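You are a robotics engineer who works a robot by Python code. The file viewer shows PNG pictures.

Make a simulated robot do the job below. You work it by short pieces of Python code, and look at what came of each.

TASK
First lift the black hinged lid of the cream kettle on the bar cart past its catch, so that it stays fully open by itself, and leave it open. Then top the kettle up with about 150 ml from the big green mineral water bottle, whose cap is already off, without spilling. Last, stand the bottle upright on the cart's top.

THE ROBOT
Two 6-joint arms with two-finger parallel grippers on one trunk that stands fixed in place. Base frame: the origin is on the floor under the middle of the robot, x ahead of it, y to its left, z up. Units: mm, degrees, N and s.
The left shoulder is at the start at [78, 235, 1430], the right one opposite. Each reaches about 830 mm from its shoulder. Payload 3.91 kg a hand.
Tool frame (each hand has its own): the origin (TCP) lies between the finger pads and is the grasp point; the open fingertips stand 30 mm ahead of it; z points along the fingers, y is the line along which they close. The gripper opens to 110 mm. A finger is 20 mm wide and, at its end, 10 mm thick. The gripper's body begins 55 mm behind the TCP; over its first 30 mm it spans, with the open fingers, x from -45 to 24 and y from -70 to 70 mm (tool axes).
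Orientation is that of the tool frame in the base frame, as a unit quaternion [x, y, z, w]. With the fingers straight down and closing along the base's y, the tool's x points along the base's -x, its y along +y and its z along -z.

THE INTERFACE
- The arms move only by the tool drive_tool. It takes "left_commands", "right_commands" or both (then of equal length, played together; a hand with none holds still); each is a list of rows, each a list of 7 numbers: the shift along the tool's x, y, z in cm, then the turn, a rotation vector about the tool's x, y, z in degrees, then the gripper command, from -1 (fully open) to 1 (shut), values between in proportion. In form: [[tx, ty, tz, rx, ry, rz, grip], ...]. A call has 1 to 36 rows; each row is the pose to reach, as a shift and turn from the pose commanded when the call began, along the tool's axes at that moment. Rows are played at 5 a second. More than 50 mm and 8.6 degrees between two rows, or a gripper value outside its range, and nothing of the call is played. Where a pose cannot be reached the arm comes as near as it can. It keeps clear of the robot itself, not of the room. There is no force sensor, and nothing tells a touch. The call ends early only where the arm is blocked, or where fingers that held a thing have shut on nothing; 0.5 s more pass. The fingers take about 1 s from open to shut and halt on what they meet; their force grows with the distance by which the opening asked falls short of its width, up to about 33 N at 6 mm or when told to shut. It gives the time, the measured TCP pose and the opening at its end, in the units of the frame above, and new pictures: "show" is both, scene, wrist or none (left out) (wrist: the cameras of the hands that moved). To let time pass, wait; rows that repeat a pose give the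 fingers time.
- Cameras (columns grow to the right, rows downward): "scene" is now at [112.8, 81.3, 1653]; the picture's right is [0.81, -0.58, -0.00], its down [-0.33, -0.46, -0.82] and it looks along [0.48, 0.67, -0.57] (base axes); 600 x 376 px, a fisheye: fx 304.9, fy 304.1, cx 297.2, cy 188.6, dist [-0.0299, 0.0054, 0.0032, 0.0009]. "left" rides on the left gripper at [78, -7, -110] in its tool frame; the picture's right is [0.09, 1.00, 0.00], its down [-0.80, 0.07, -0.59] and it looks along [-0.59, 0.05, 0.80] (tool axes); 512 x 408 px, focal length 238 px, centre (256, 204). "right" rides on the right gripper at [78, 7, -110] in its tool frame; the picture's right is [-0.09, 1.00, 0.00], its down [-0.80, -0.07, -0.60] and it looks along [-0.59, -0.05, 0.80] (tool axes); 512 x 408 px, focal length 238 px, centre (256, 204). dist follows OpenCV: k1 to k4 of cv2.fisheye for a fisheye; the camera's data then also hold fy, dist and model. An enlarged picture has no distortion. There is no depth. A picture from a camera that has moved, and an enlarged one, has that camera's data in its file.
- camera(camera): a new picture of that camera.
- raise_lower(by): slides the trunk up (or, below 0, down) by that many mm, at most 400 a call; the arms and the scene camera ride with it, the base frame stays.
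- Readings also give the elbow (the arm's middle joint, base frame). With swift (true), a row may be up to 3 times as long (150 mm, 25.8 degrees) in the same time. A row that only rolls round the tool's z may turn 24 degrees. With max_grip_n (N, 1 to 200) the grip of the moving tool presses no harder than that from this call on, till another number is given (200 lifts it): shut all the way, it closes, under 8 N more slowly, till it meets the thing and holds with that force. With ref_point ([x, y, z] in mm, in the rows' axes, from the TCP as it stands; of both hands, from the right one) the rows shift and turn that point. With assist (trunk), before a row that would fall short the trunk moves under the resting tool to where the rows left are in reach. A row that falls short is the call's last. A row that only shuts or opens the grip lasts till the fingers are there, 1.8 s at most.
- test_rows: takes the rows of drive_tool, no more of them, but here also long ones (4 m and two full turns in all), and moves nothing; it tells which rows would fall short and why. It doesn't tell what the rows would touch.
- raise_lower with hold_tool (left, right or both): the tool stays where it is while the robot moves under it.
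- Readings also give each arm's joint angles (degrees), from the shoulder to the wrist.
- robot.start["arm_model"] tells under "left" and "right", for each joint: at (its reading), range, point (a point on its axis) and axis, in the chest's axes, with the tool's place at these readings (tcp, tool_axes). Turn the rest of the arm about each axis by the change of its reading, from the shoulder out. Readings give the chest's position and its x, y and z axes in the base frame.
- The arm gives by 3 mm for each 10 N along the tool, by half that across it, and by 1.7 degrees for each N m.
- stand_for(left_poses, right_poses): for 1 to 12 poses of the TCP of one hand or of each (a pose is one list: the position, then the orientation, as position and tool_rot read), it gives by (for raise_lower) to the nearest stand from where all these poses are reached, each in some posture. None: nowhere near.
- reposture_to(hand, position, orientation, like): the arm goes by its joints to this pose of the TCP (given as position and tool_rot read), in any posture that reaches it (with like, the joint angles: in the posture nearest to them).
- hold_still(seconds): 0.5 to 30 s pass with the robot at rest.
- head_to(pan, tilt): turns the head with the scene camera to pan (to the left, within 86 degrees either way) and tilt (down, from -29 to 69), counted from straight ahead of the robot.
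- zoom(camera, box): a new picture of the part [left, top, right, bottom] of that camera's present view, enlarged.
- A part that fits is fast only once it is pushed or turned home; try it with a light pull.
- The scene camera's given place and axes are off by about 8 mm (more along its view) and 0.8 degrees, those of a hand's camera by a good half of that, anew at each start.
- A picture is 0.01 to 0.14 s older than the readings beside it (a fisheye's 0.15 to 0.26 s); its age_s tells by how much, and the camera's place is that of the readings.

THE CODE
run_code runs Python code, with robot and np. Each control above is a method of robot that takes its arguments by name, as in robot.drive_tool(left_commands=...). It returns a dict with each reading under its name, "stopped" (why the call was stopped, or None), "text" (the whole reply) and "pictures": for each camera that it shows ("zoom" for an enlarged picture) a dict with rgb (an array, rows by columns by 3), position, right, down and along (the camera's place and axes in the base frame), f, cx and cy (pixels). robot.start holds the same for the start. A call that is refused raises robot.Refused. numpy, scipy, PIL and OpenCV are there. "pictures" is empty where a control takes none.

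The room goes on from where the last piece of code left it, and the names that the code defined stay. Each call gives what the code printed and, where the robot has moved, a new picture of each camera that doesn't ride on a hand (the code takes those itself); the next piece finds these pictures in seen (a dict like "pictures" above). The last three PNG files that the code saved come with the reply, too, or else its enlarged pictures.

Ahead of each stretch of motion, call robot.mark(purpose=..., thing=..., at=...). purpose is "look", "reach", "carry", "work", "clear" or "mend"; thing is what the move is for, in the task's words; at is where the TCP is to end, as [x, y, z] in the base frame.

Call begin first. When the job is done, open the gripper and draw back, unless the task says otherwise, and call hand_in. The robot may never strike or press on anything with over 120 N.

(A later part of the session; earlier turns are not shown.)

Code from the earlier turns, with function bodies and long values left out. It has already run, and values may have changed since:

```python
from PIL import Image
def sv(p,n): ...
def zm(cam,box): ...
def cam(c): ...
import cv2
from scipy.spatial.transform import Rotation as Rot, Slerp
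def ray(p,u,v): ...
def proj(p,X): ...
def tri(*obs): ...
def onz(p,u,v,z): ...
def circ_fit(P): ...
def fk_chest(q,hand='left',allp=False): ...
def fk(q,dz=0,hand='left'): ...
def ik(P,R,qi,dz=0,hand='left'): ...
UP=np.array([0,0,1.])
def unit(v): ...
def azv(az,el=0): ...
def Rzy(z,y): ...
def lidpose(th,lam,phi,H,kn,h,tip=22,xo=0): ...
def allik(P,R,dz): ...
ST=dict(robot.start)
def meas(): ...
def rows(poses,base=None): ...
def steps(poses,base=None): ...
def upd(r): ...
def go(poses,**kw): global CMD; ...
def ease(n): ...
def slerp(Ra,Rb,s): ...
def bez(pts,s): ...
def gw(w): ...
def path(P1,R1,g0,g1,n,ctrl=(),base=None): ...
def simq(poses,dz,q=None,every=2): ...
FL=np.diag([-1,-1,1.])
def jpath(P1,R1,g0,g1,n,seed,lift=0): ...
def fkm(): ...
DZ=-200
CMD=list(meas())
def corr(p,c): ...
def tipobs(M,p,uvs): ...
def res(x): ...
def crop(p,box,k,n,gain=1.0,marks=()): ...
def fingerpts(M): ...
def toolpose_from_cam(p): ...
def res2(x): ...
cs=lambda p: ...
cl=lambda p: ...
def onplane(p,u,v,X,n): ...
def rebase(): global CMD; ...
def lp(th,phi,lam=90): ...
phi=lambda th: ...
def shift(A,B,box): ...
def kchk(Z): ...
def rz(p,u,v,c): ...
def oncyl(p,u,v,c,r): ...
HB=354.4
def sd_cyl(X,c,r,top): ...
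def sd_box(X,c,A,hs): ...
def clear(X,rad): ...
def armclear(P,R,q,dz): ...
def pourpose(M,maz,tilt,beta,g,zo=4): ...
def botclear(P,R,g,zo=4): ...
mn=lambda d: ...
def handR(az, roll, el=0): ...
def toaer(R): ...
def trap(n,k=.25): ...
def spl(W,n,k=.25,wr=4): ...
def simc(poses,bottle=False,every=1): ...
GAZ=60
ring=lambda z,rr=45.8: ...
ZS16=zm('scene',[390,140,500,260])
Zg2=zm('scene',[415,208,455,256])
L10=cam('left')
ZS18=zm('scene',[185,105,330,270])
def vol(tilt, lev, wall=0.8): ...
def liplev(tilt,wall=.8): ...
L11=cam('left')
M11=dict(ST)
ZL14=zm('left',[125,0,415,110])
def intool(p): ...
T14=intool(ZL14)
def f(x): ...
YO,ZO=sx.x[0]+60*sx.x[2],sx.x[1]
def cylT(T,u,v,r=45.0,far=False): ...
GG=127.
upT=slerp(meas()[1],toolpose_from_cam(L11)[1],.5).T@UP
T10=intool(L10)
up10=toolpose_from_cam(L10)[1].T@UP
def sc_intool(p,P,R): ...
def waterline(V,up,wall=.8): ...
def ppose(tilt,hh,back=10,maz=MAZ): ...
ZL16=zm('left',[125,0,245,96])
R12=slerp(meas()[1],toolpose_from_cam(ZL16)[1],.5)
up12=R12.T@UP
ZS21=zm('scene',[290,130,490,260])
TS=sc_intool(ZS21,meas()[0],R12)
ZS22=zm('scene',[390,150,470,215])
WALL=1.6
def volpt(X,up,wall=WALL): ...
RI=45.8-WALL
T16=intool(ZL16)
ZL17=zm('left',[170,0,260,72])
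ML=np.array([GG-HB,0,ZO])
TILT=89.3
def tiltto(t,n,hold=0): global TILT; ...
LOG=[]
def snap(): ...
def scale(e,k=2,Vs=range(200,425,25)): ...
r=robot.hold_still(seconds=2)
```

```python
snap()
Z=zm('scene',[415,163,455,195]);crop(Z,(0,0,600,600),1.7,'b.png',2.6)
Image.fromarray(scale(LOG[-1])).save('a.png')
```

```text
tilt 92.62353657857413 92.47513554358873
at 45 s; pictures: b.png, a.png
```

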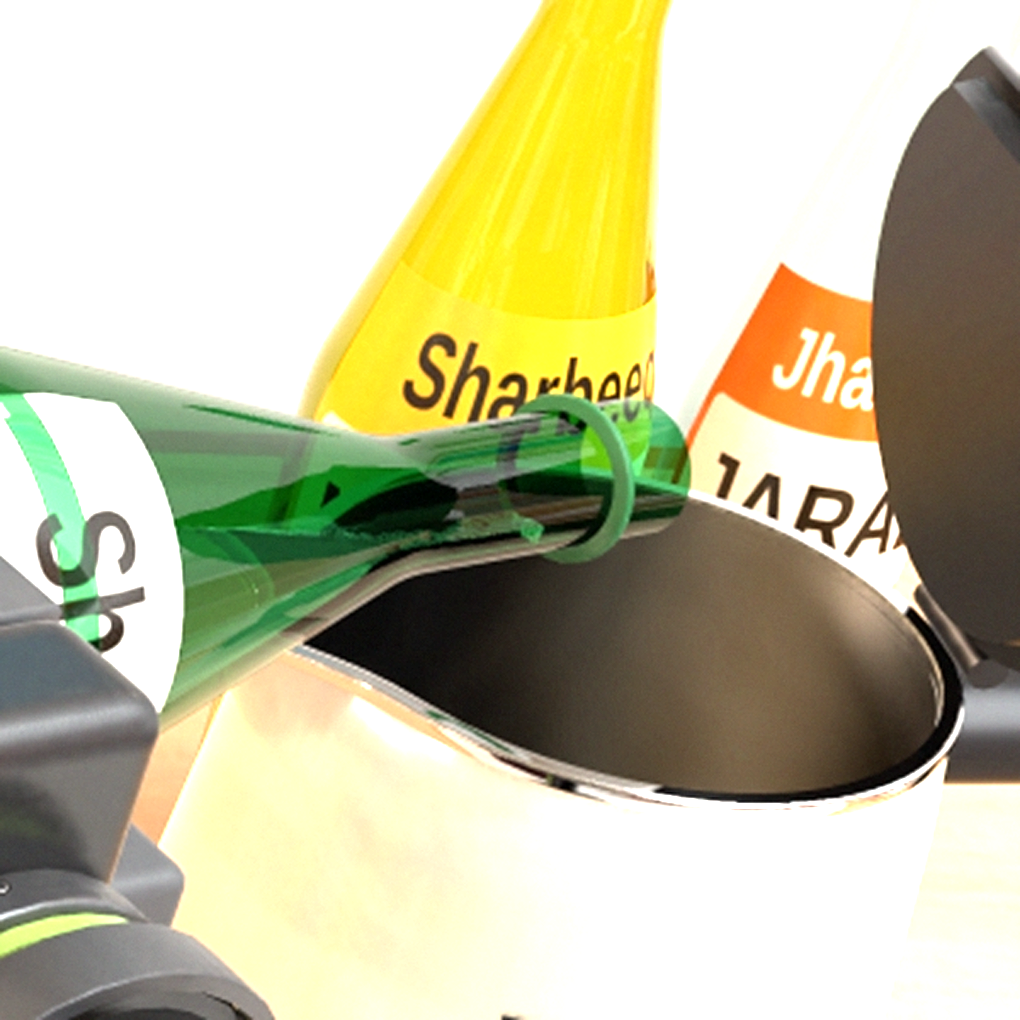

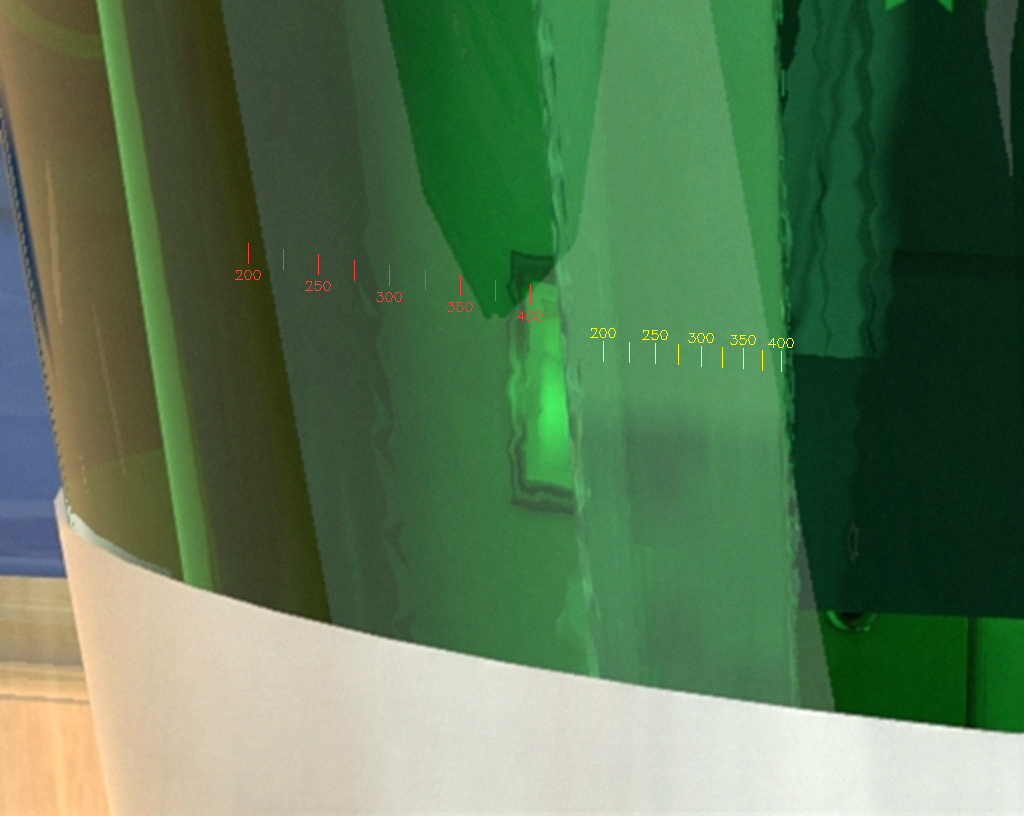

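```python
n0=len(LOG)
r=tiltto(94.3,5);snap()
r=robot.hold_still(seconds=2);upd(r);snap();print(r['clock'])
def show(n0):
    Image.fromarray(np.vstack([scale(e)[100:440] for e in LOG[n0:]])).save('a.png')
    Image.fromarray(np.clip(np.hstack([e[2]['rgb'] for e in LOG[n0:]])*1.8,0,255).astype(np.uint8)).save('b.png')
show(n0)
```

```text
stopped None t 45.9 P [ 541.5  422.2 1100.8] err [-1.739 -0.849  0.75 ] rot err [ 0.099  0.031 -0.021] w 88.7 q [25.1, 8.8, 0.0, 107.2, -73.6, -85.2, -45.5]
tilt 94.35817855709878 94.28104463160528
tilt 94.35896251018694 94.27817848925203
48.3
at 49 s; pictures: scene, a.png, b.png
```

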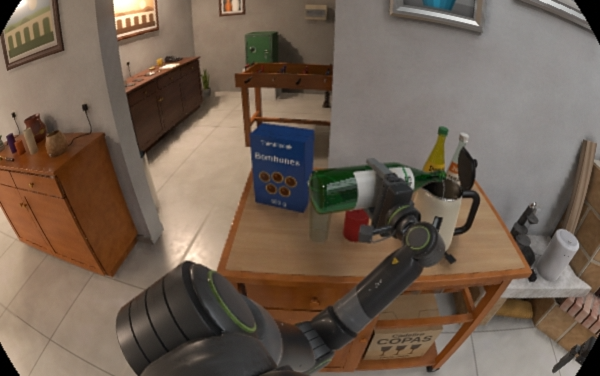

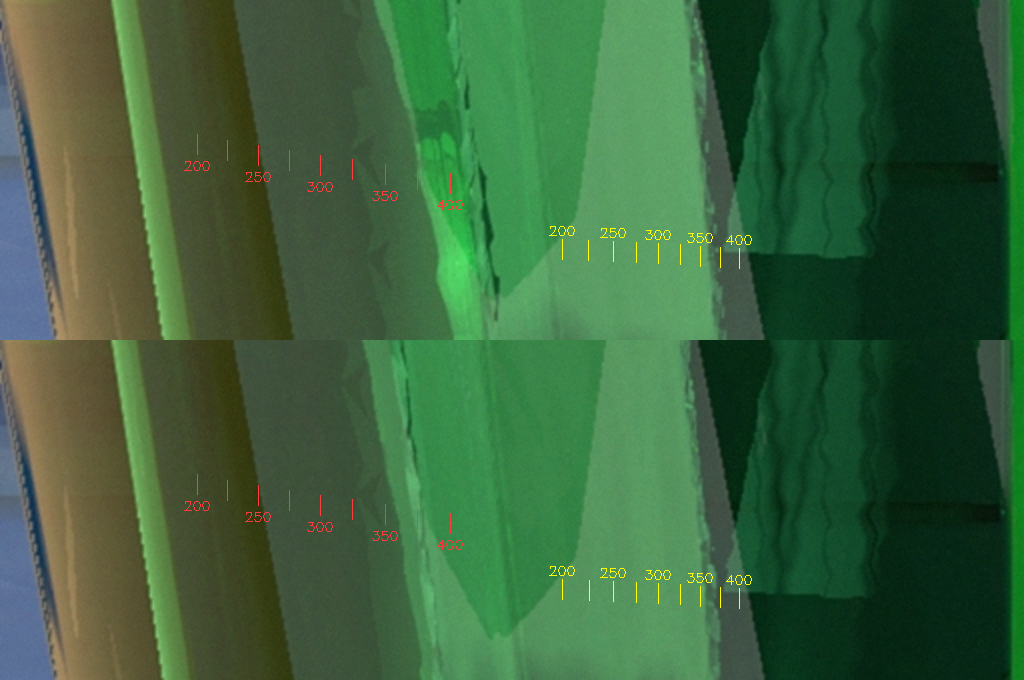

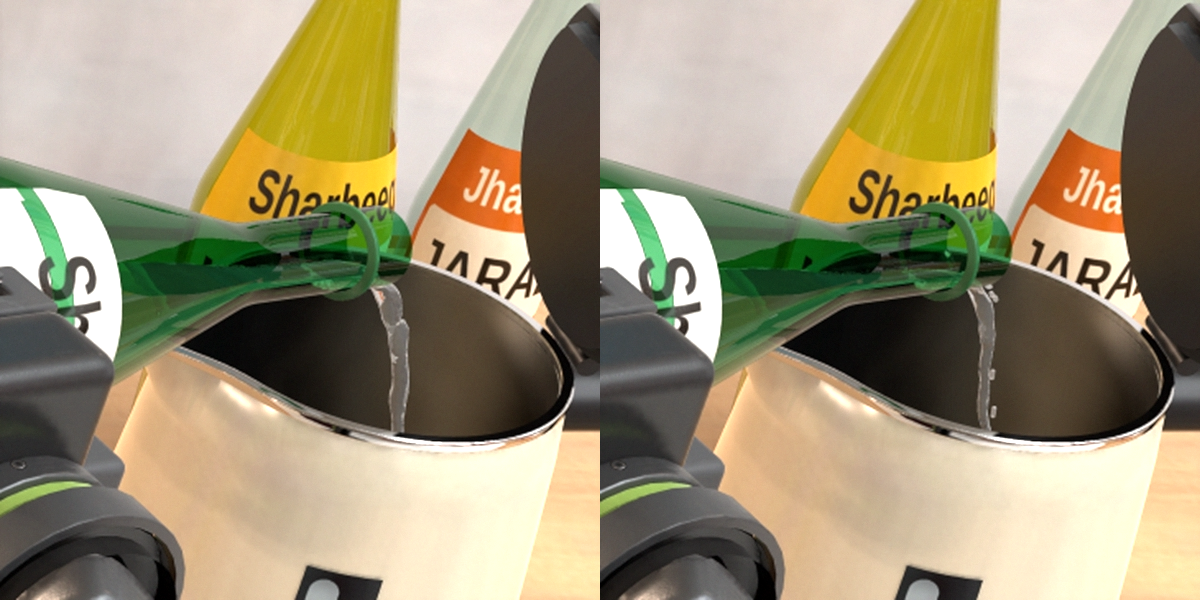

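```python
n0=len(LOG);snap()
r=tiltto(95.0,4);snap()
r=robot.hold_still(seconds=1.5);upd(r);snap();print(r['clock'])
show(n0)
```

```text
tilt 94.35896251018694 94.2534916968608
stopped None t 54.8 P [ 542.3  422.2 1102.5] err [-1.155 -0.783 -0.319] rot err [ 0.077 -0.015  0.152] w 89.0 q [25.4, 8.9, 0.0, 107.2, -73.5, -85.3, -46.3]
tilt 95.00836592439097 94.90488423014884
tilt 95.10428706739525 94.91789551500841
56.7
at 57 s; pictures: scene, a.png, b.png
```

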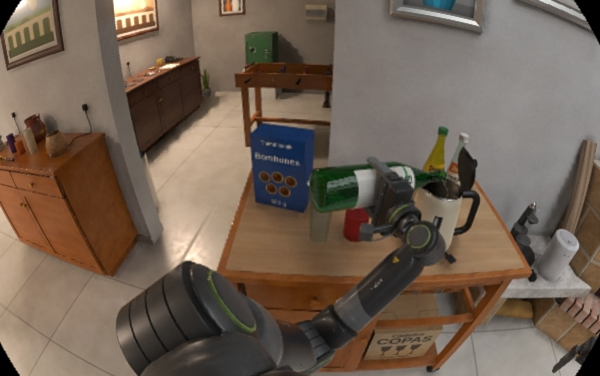

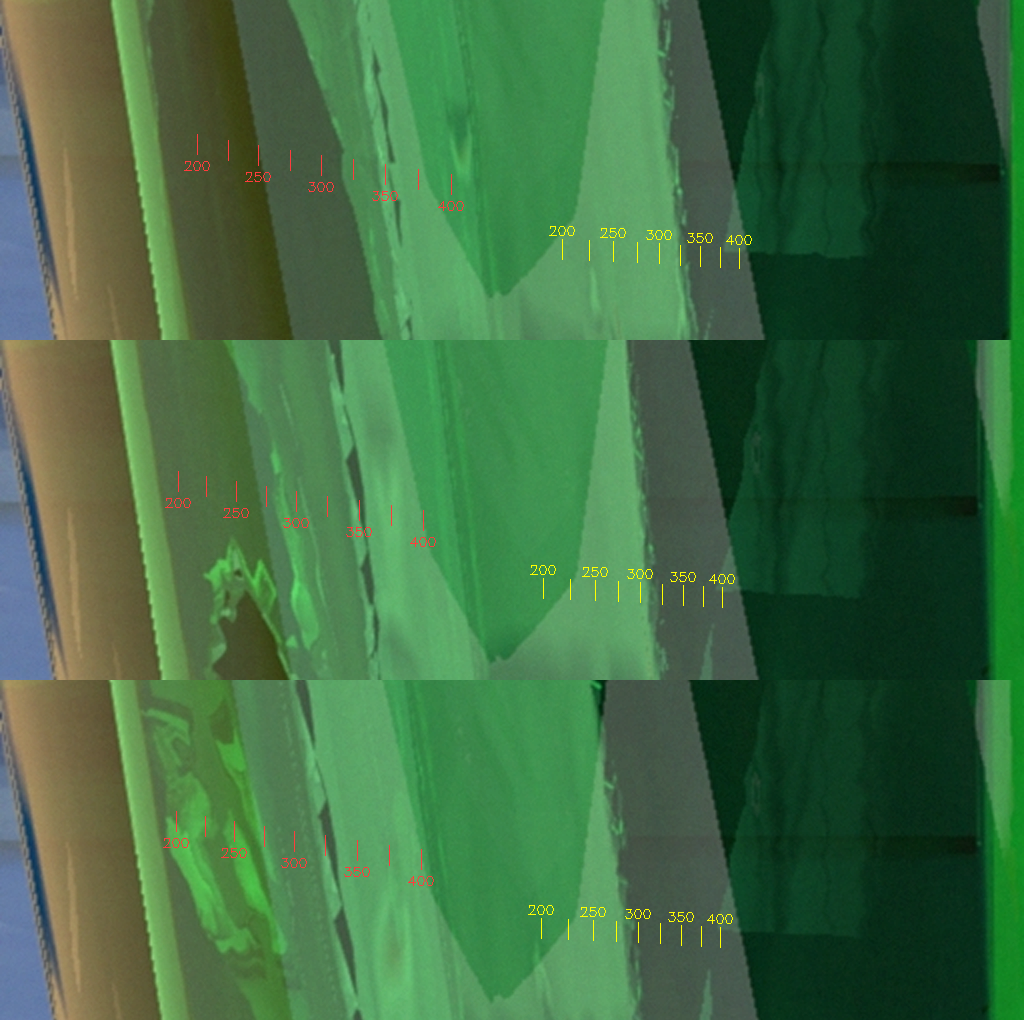

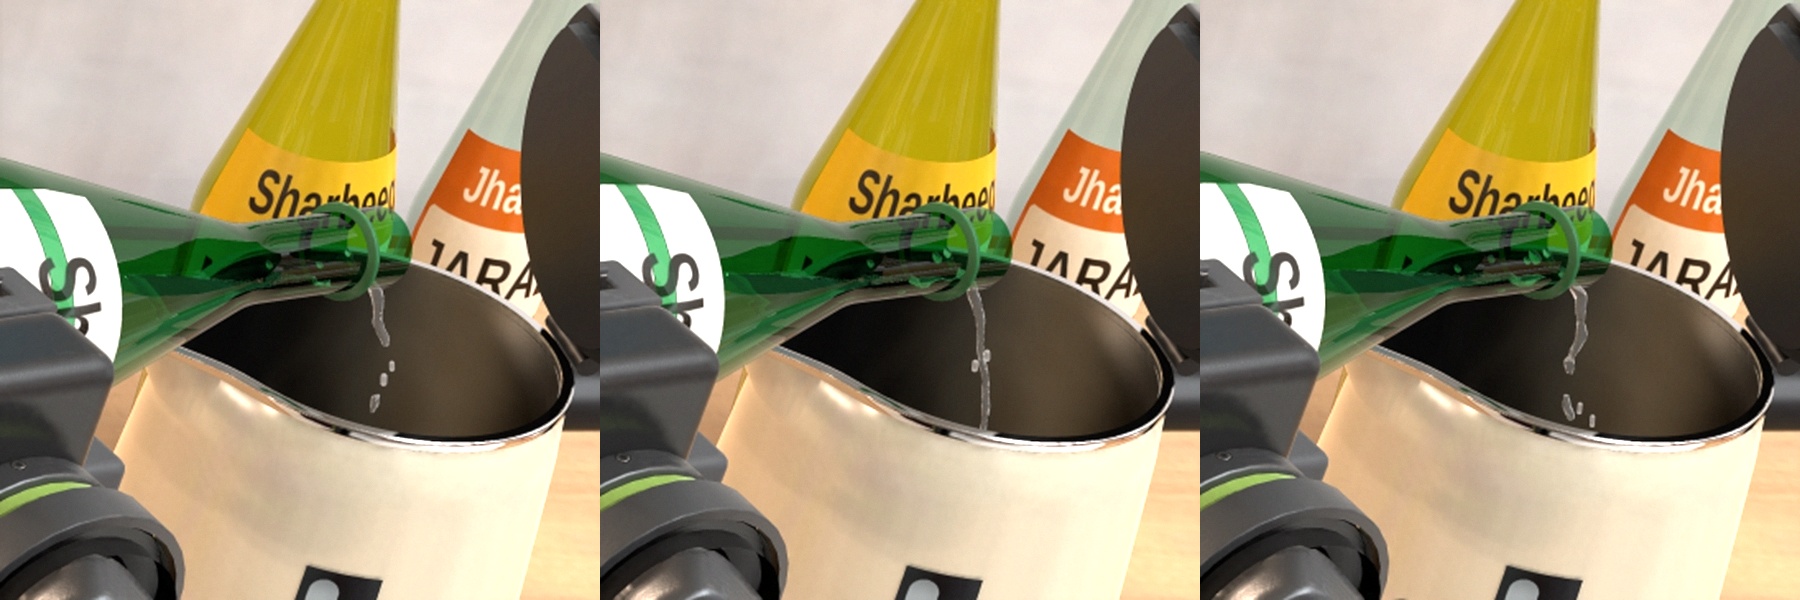

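```python
n0=len(LOG);snap()
Image.fromarray(scale(LOG[-1])).save('a.png');crop(LOG[-1][2],(0,0,600,600),1.3,'b.png',2)
ZS23=zm('scene',[290,130,490,260]);Rr=LOG[-1][3];TS=sc_intool(ZS23,meas()[0],Rr);crop(ZS23,(0,100,600,500),2,'c.png',1.6,proj(TS,waterline(280,Rr.T@UP,WALL)[::3]))
```

```text
tilt 95.10428706739525 94.9111460693203
at 62 s; pictures: a.png, b.png, c.png
```

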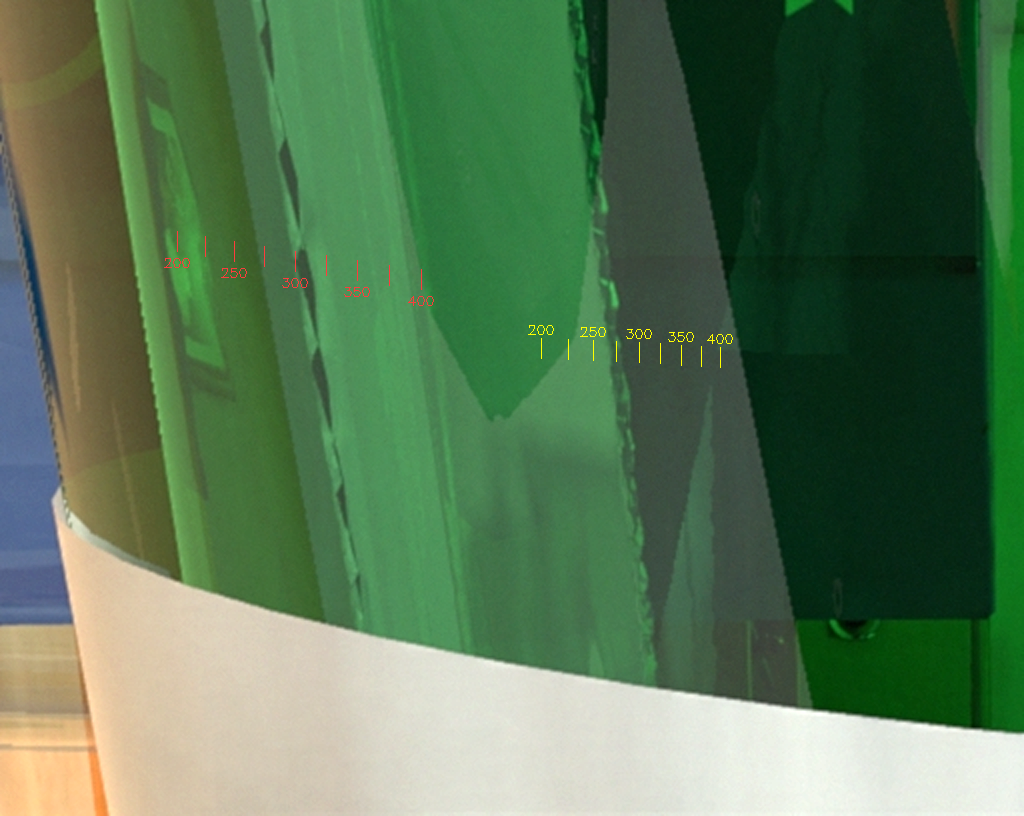

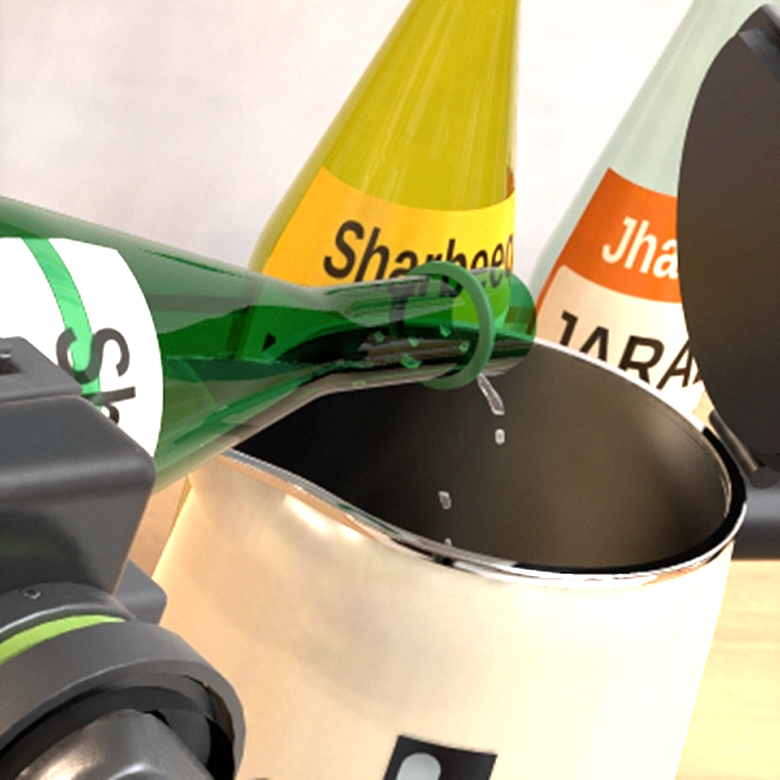

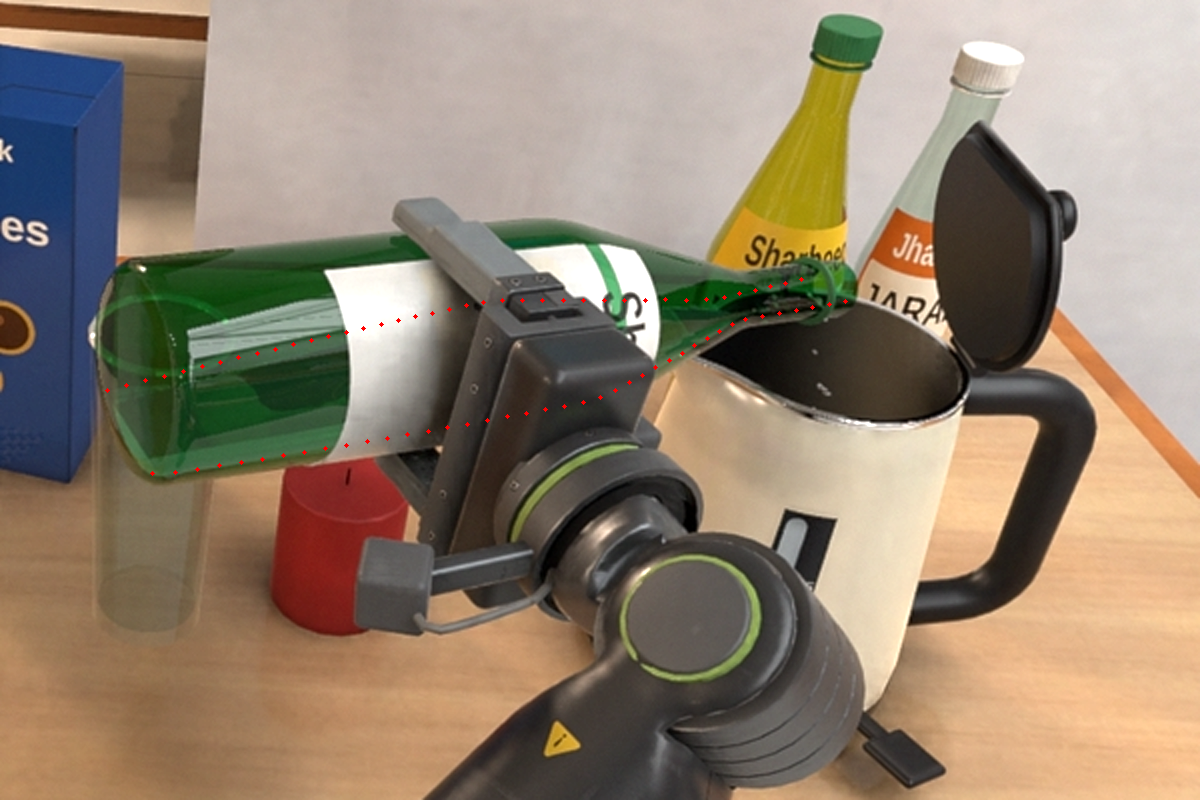

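```python
n0=len(LOG)
r=tiltto(95.7,4,hold=9);snap()
P0,R0_=CMD;m0=P0+R0_@ML;P1,R1=ppose(66,85,back=25);m1=P1+R1@ML
pp=[]
for s_ in trap(16,.2):
    R=slerp(R0_,R1,s_);m=m0+(m1-m0)*np.array([s_**2,s_**2,s_]);pp.append((m-R@ML,R,1))
robot.mark(purpose='work',thing='big green mineral water bottle',at=[float(x) for x in P1])
r=go(pp)
print([mn(botclear(P,R@FL,GG,ZO)) for P,R,_ in pp[::3]])
show(n0)
```

```text
stopped None t 68.8 P [ 543.   421.  1104.3] err [-0.703 -1.907 -1.285] rot err [0.233 0.084 0.133] w 88.9 q [25.6, 8.9, 0.0, 107.5, -73.5, -85.4, -47.6]
tilt 95.84833377546184 95.72995948222045
stopped None t 73.0 P [ 545.2  421.3 1042. ] err [-1.883 -0.573  0.492] rot err [0.258 0.378 0.418] w 88.9 q [20.9, 6.6, 0.0, 100.6, -77.0, -81.6, -7.2]
[('kettle', 23), ('kettle', 31), ('kettle', 33), ('kettle', 33), ('kettle', 35), ('kettle', 36)]
at 73 s; pictures: scene, a.png, b.png
```

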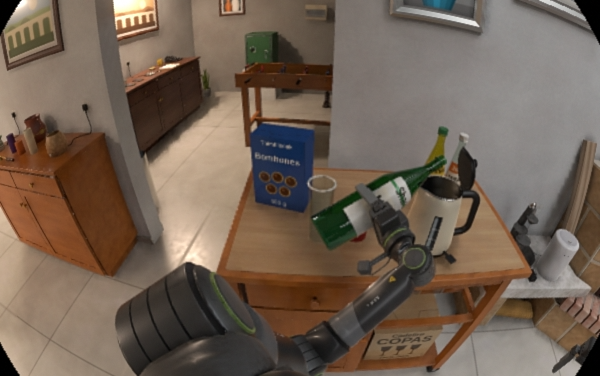

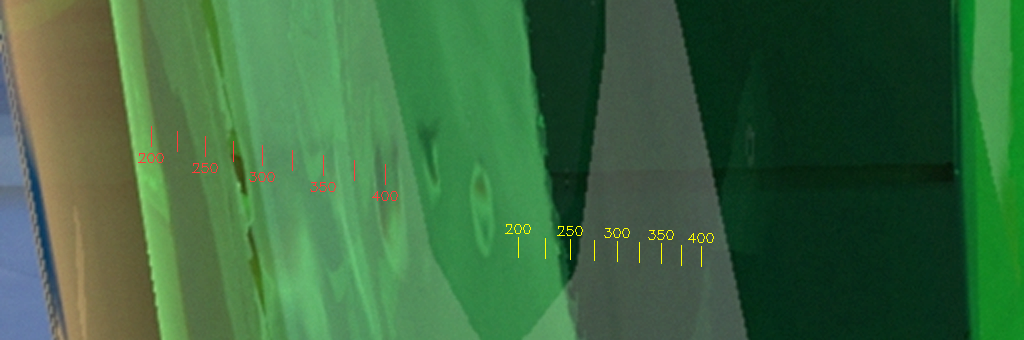

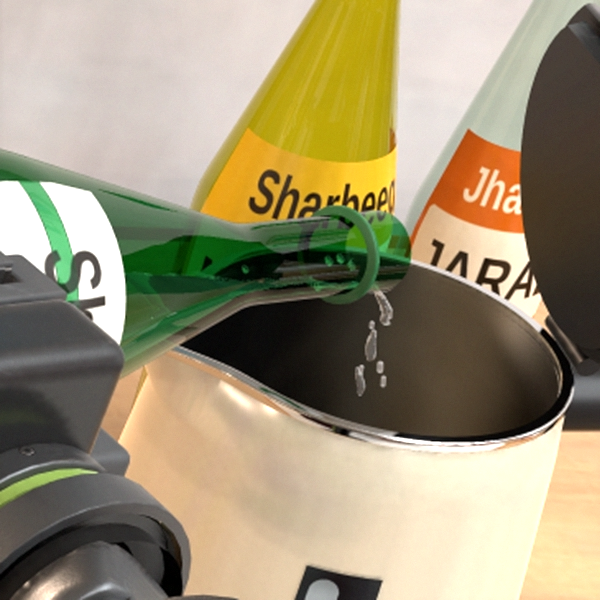

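```python
ZL18=zm('left',[125,0,415,110]);R18=slerp(meas()[1],toolpose_from_cam(ZL18)[1],.5)
R14=slerp(Rot.from_quat(M11['left_tool_rot']).as_matrix(),toolpose_from_cam(L11)[1],.5)
def scale2(Zl,R,Vs,k=2):
    T=intool(Zl);up=R.T@UP
    im=np.clip(cv2.resize(Zl['rgb'],None,fx=k,fy=k,interpolation=cv2.INTER_CUBIC)*2.0,0,255).astype(np.uint8)
    for V in Vs:
        w=waterline(V,up,WALL);ww=w[w[:,2]<ZO];X=ww[np.argmin(abs(ww[:,0]-68))];u,v=(proj(T,X)[0]*k).astype(int)
        cv2.circle(im,(u,v),2,(255,0,0),-1);cv2.putText(im,str(V),(u-14,v+20),0,.4,(255,255,0),1)
    return im
Image.fromarray(np.vstack([scale2(ZL14,R14,range(200,450,50))[:360],scale2(ZL18,R18,range(200,450,50))[:360]])).save('a.png')
ZS24=zm('scene',[295,125,495,290]);crop(ZS24,(0,0,600,600),1.7,'b.png',1.4)
```

```text
at 73 s; pictures: a.png, b.png
```

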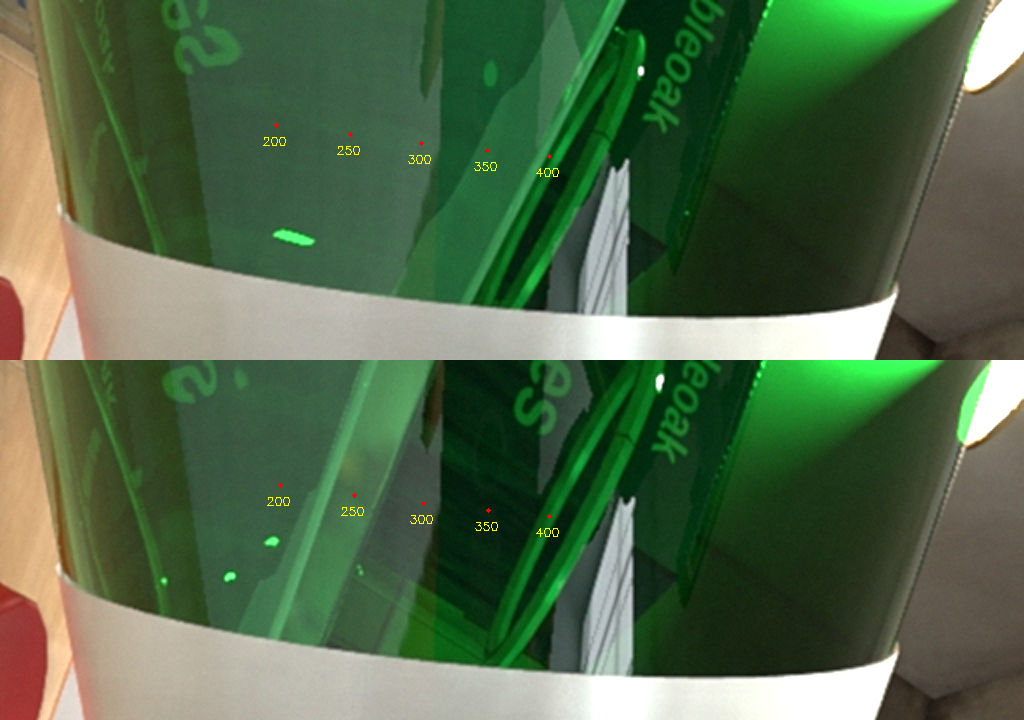

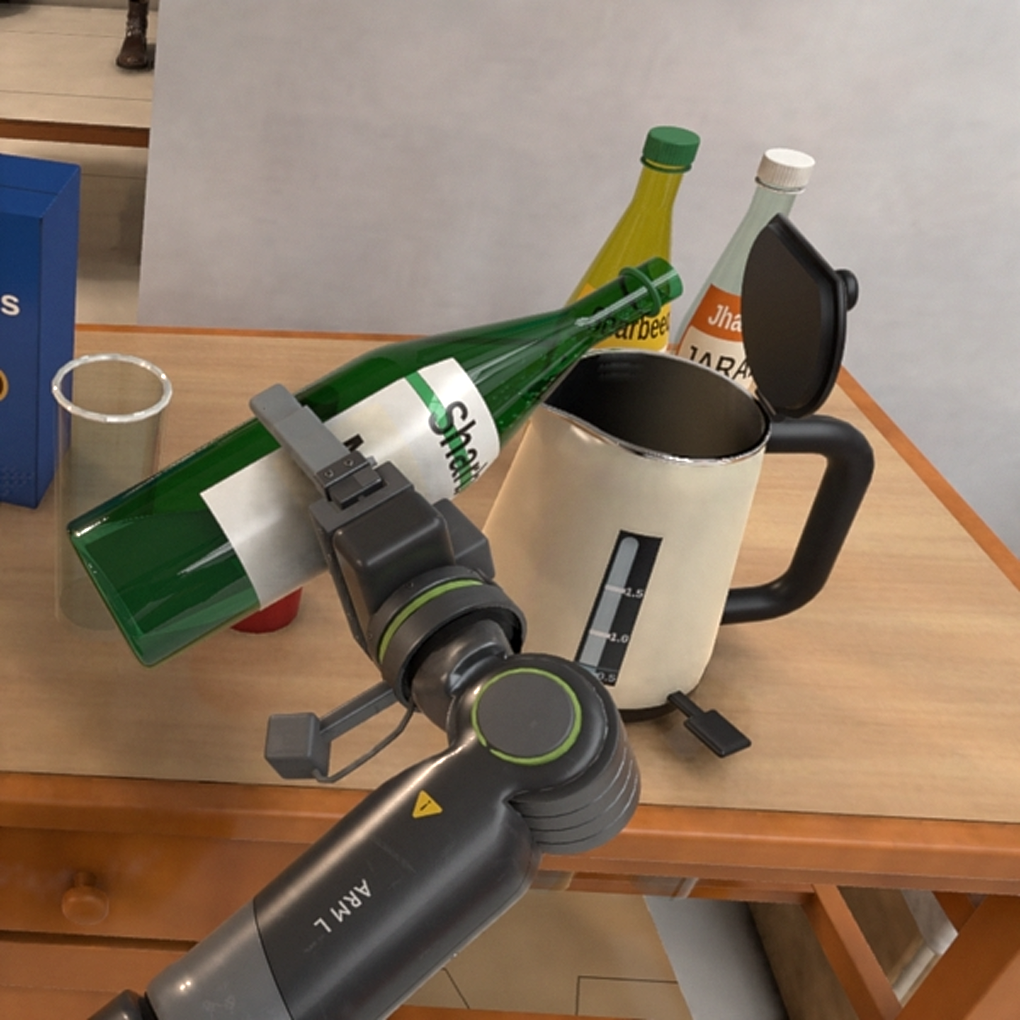

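```python
rebase();P0,R0_=CMD;e0=toaer(R0_)
PD=np.array([395,704,980.2])
W=[[*P0,*e0,1],[472,438,1045,64,36,0,1],[400,490,1045,56,10,0,1],[362,610,1040,57,0,0,1],[*(PD+[-2,-4,28]),GAZ,0,0,1],[*PD,GAZ,0,0,1]]
pp=spl(W,30,k=.3);print(steps(pp))
print(min((mn(botclear(P,R@FL,GG,ZO))[::-1] for P,R,_ in pp[:22])),min((mn(armclear(P,R,ik(P,R,[-7,27,0,129,-51,-75,61],DZ)[0],DZ))[::-1] for P,R,_ in pp[::2])))
t=robot.test_rows(left_commands=rows(pp))['text'];print(t)
if t.startswith('every'):
    robot.mark(purpose='carry',thing='big green mineral water bottle',at=[float(x) for x in PD])
    r=go(pp)
    L12=cam('left');print(toolpose_from_cam(L12)[0],toaer(meas()[1]))
    Image.fromarray(np.hstack([L10['rgb'],L12['rgb']])).save('a.png')
    ZS25=zm('scene',[185,105,330,270]);Image.fromarray(np.hstack([ZS18['rgb'],ZS25['rgb']])).save('b.png')
```

```text
(np.float64(26.804870875463955), np.float64(5.249579037730329))
(39, 'kettle') (29, 'cart')
every row is in reach
stopped None t 79.3 P [397.8 705.1 981.2] err [2.8 1.1 1. ] rot err [ 0.302 -0.2    0.233] w 88.9 q [-17.7, 59.2, 0.0, 97.9, -39.1, -63.5, 105.0]
[397.541 704.713 980.423] (np.float64(60.23314125433882), np.float64(-0.02243463814945825), np.float64(0.3614675791637992))
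at 79 s; pictures: scene, a.png, b.png
```

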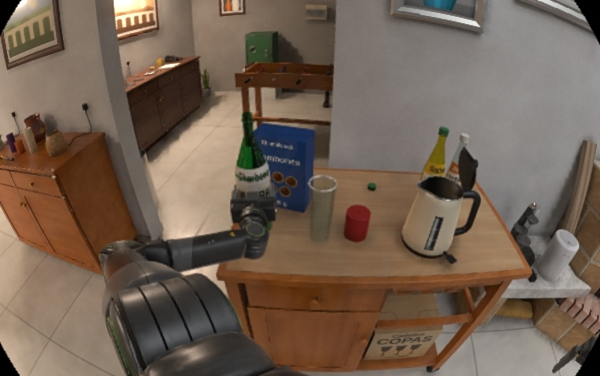

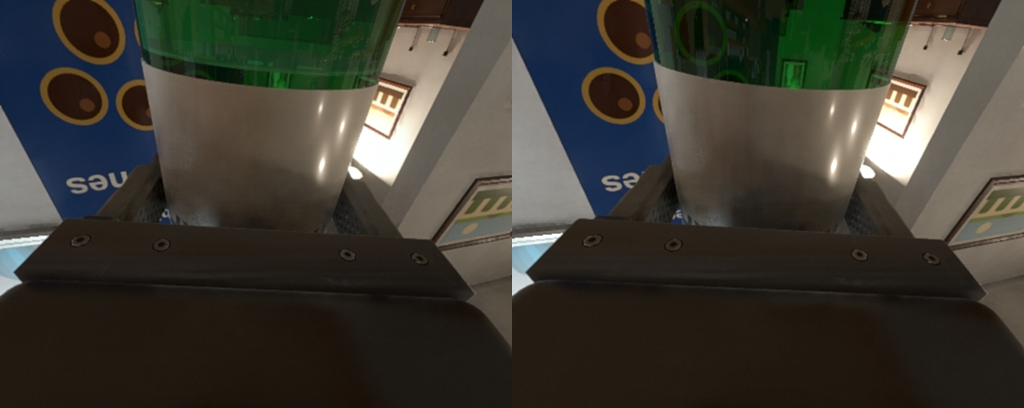

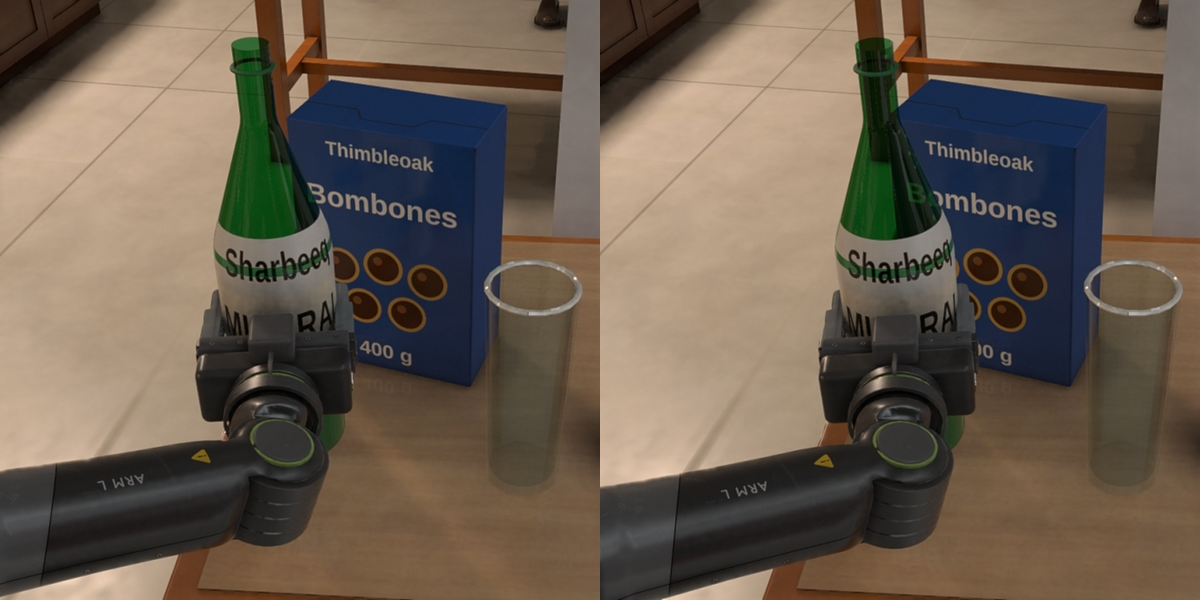

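```python
P0,R0_=CMD;PE=P0-170*R0_[:,2]+[0,0,4]
pp=[(P0,R0_,-1)]+path(PE,R0_,-1,-1,10)
t=robot.test_rows(left_commands=rows(pp))['text'];print(t,steps(pp))
if t.startswith('every'):
    robot.mark(purpose='clear',thing='big green mineral water bottle',at=[float(x) for x in PE])
    r=go(pp)
    ZF1=zm('scene',[200,100,540,300]);crop(ZF1,(0,120,600,480),2,'a.png',1.3)
    ZF2=zm('scene',[390,140,500,260]);Image.fromarray(np.hstack([ZS16['rgb'],ZF2['rgb']])).save('b.png')
    ZF3=zm('left',[200,0,320,60]);ZF4=zm('scene',[230,195,280,245])
    Image.fromarray(np.clip(np.hstack([cv2.resize(ZF3['rgb'],(753,600)),ZF4['rgb']])*2.0,0,255).astype(np.uint8)).save('c.png')
```

```text
every row is in reach (np.float64(25.166963742176044), np.float64(0.0))
stopped None t 82.3 P [312.3 560.3 982.1] err [ 2.3    3.524 -2.1  ] rot err [ 0.221 -0.059  0.093] w 109.7 q [-30.4, 42.9, 0.0, 126.3, -52.6, -76.6, 92.0]
at 82 s; pictures: scene, a.png, b.png, c.png
```

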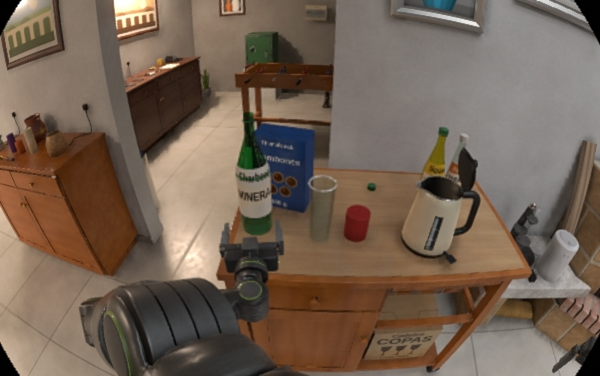

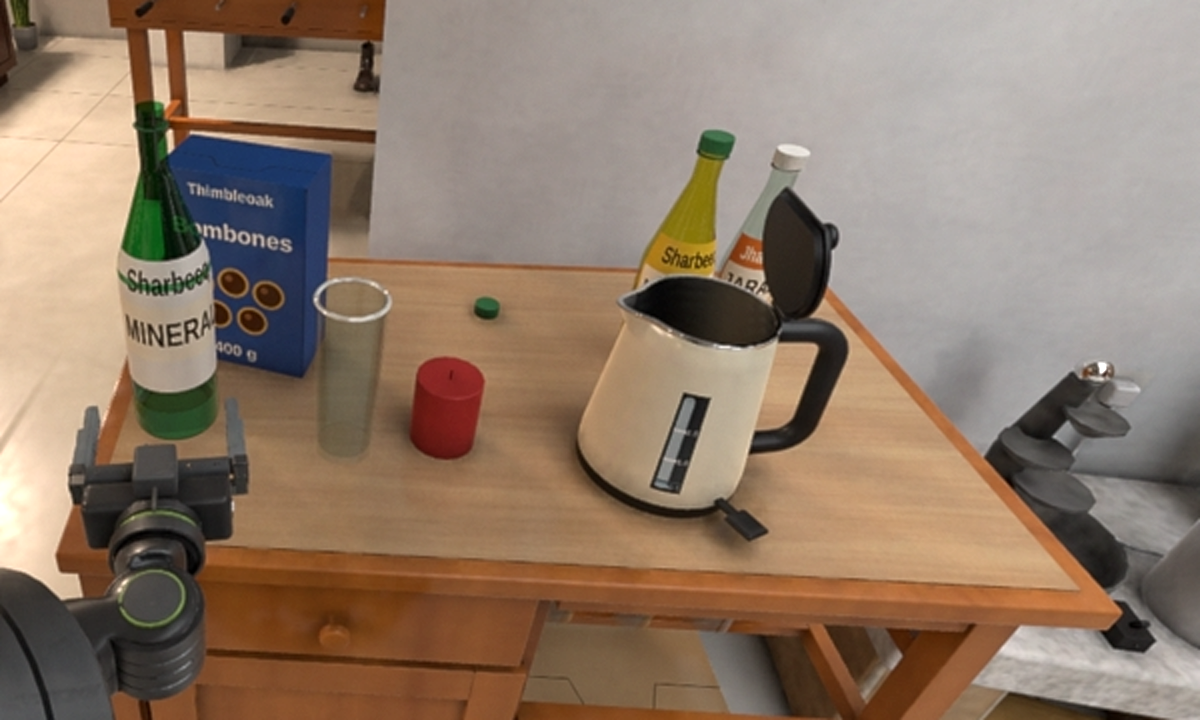

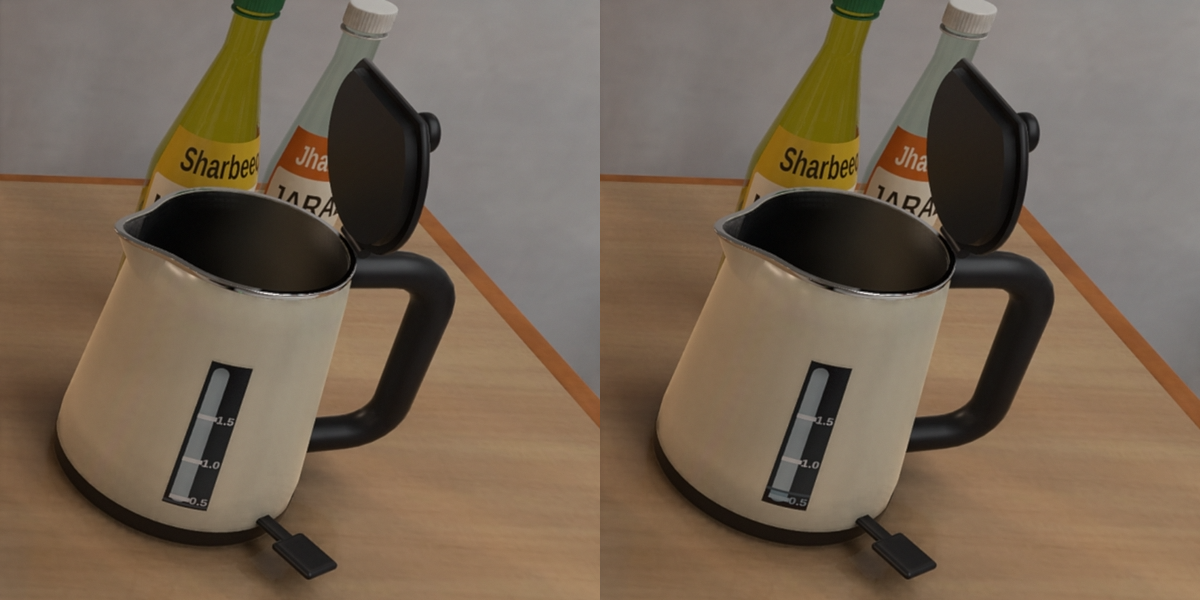

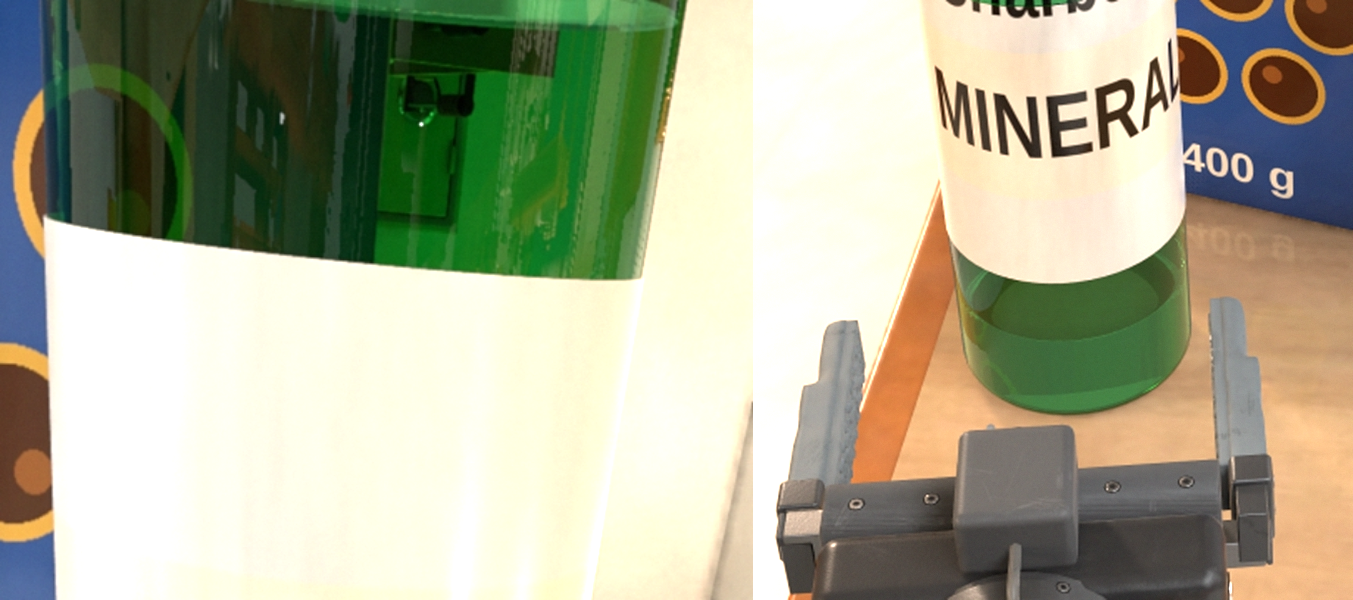

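```python
BC2=np.array([397.6,704.9])+ZO*azv(60.2)[:2]
lab=oncyl(cs(ZF4),1065-753,283,BC2,45.8)[2];wl=oncyl(cs(ZF4),1070-753,341,BC2,RI)[2]
k=753/512
lab2=oncyl(cl(ZF3),600/k,279/k,BC2,45.8)[2];wl2=oncyl(cl(ZF3),630/k,10/k,BC2,RI)[2]
for d in (lab-wl,lab2-wl2): print('below label',d,'poured ml',(d-3.5)*np.pi*RI**2/1000)
Zg3=zm('scene',[415,208,455,256]);Image.fromarray(np.clip(np.hstack([Zg2['rgb'],Zg3['rgb']])*1.4,0,255).astype(np.uint8)).save('a.png')
```

```text
below label 29.987240336583 poured ml 162.56652544333417
below label 28.80683204282525 poured ml 155.3217210589508
at 82 s; pictures: a.png
```

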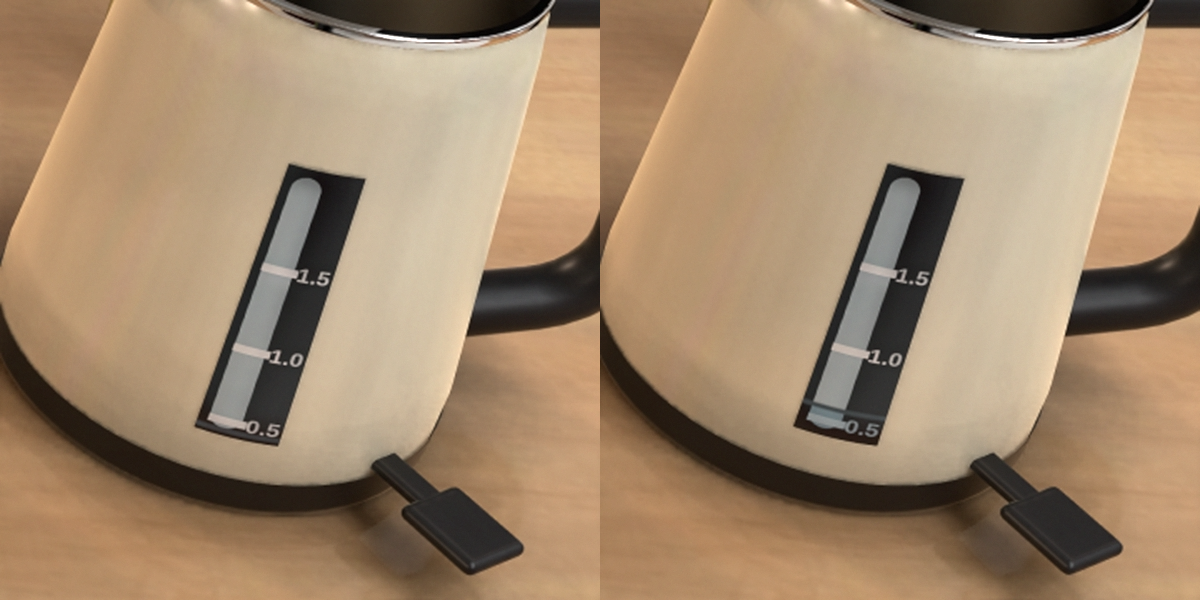

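Request:
hand_in()

```text
Handed in.
```

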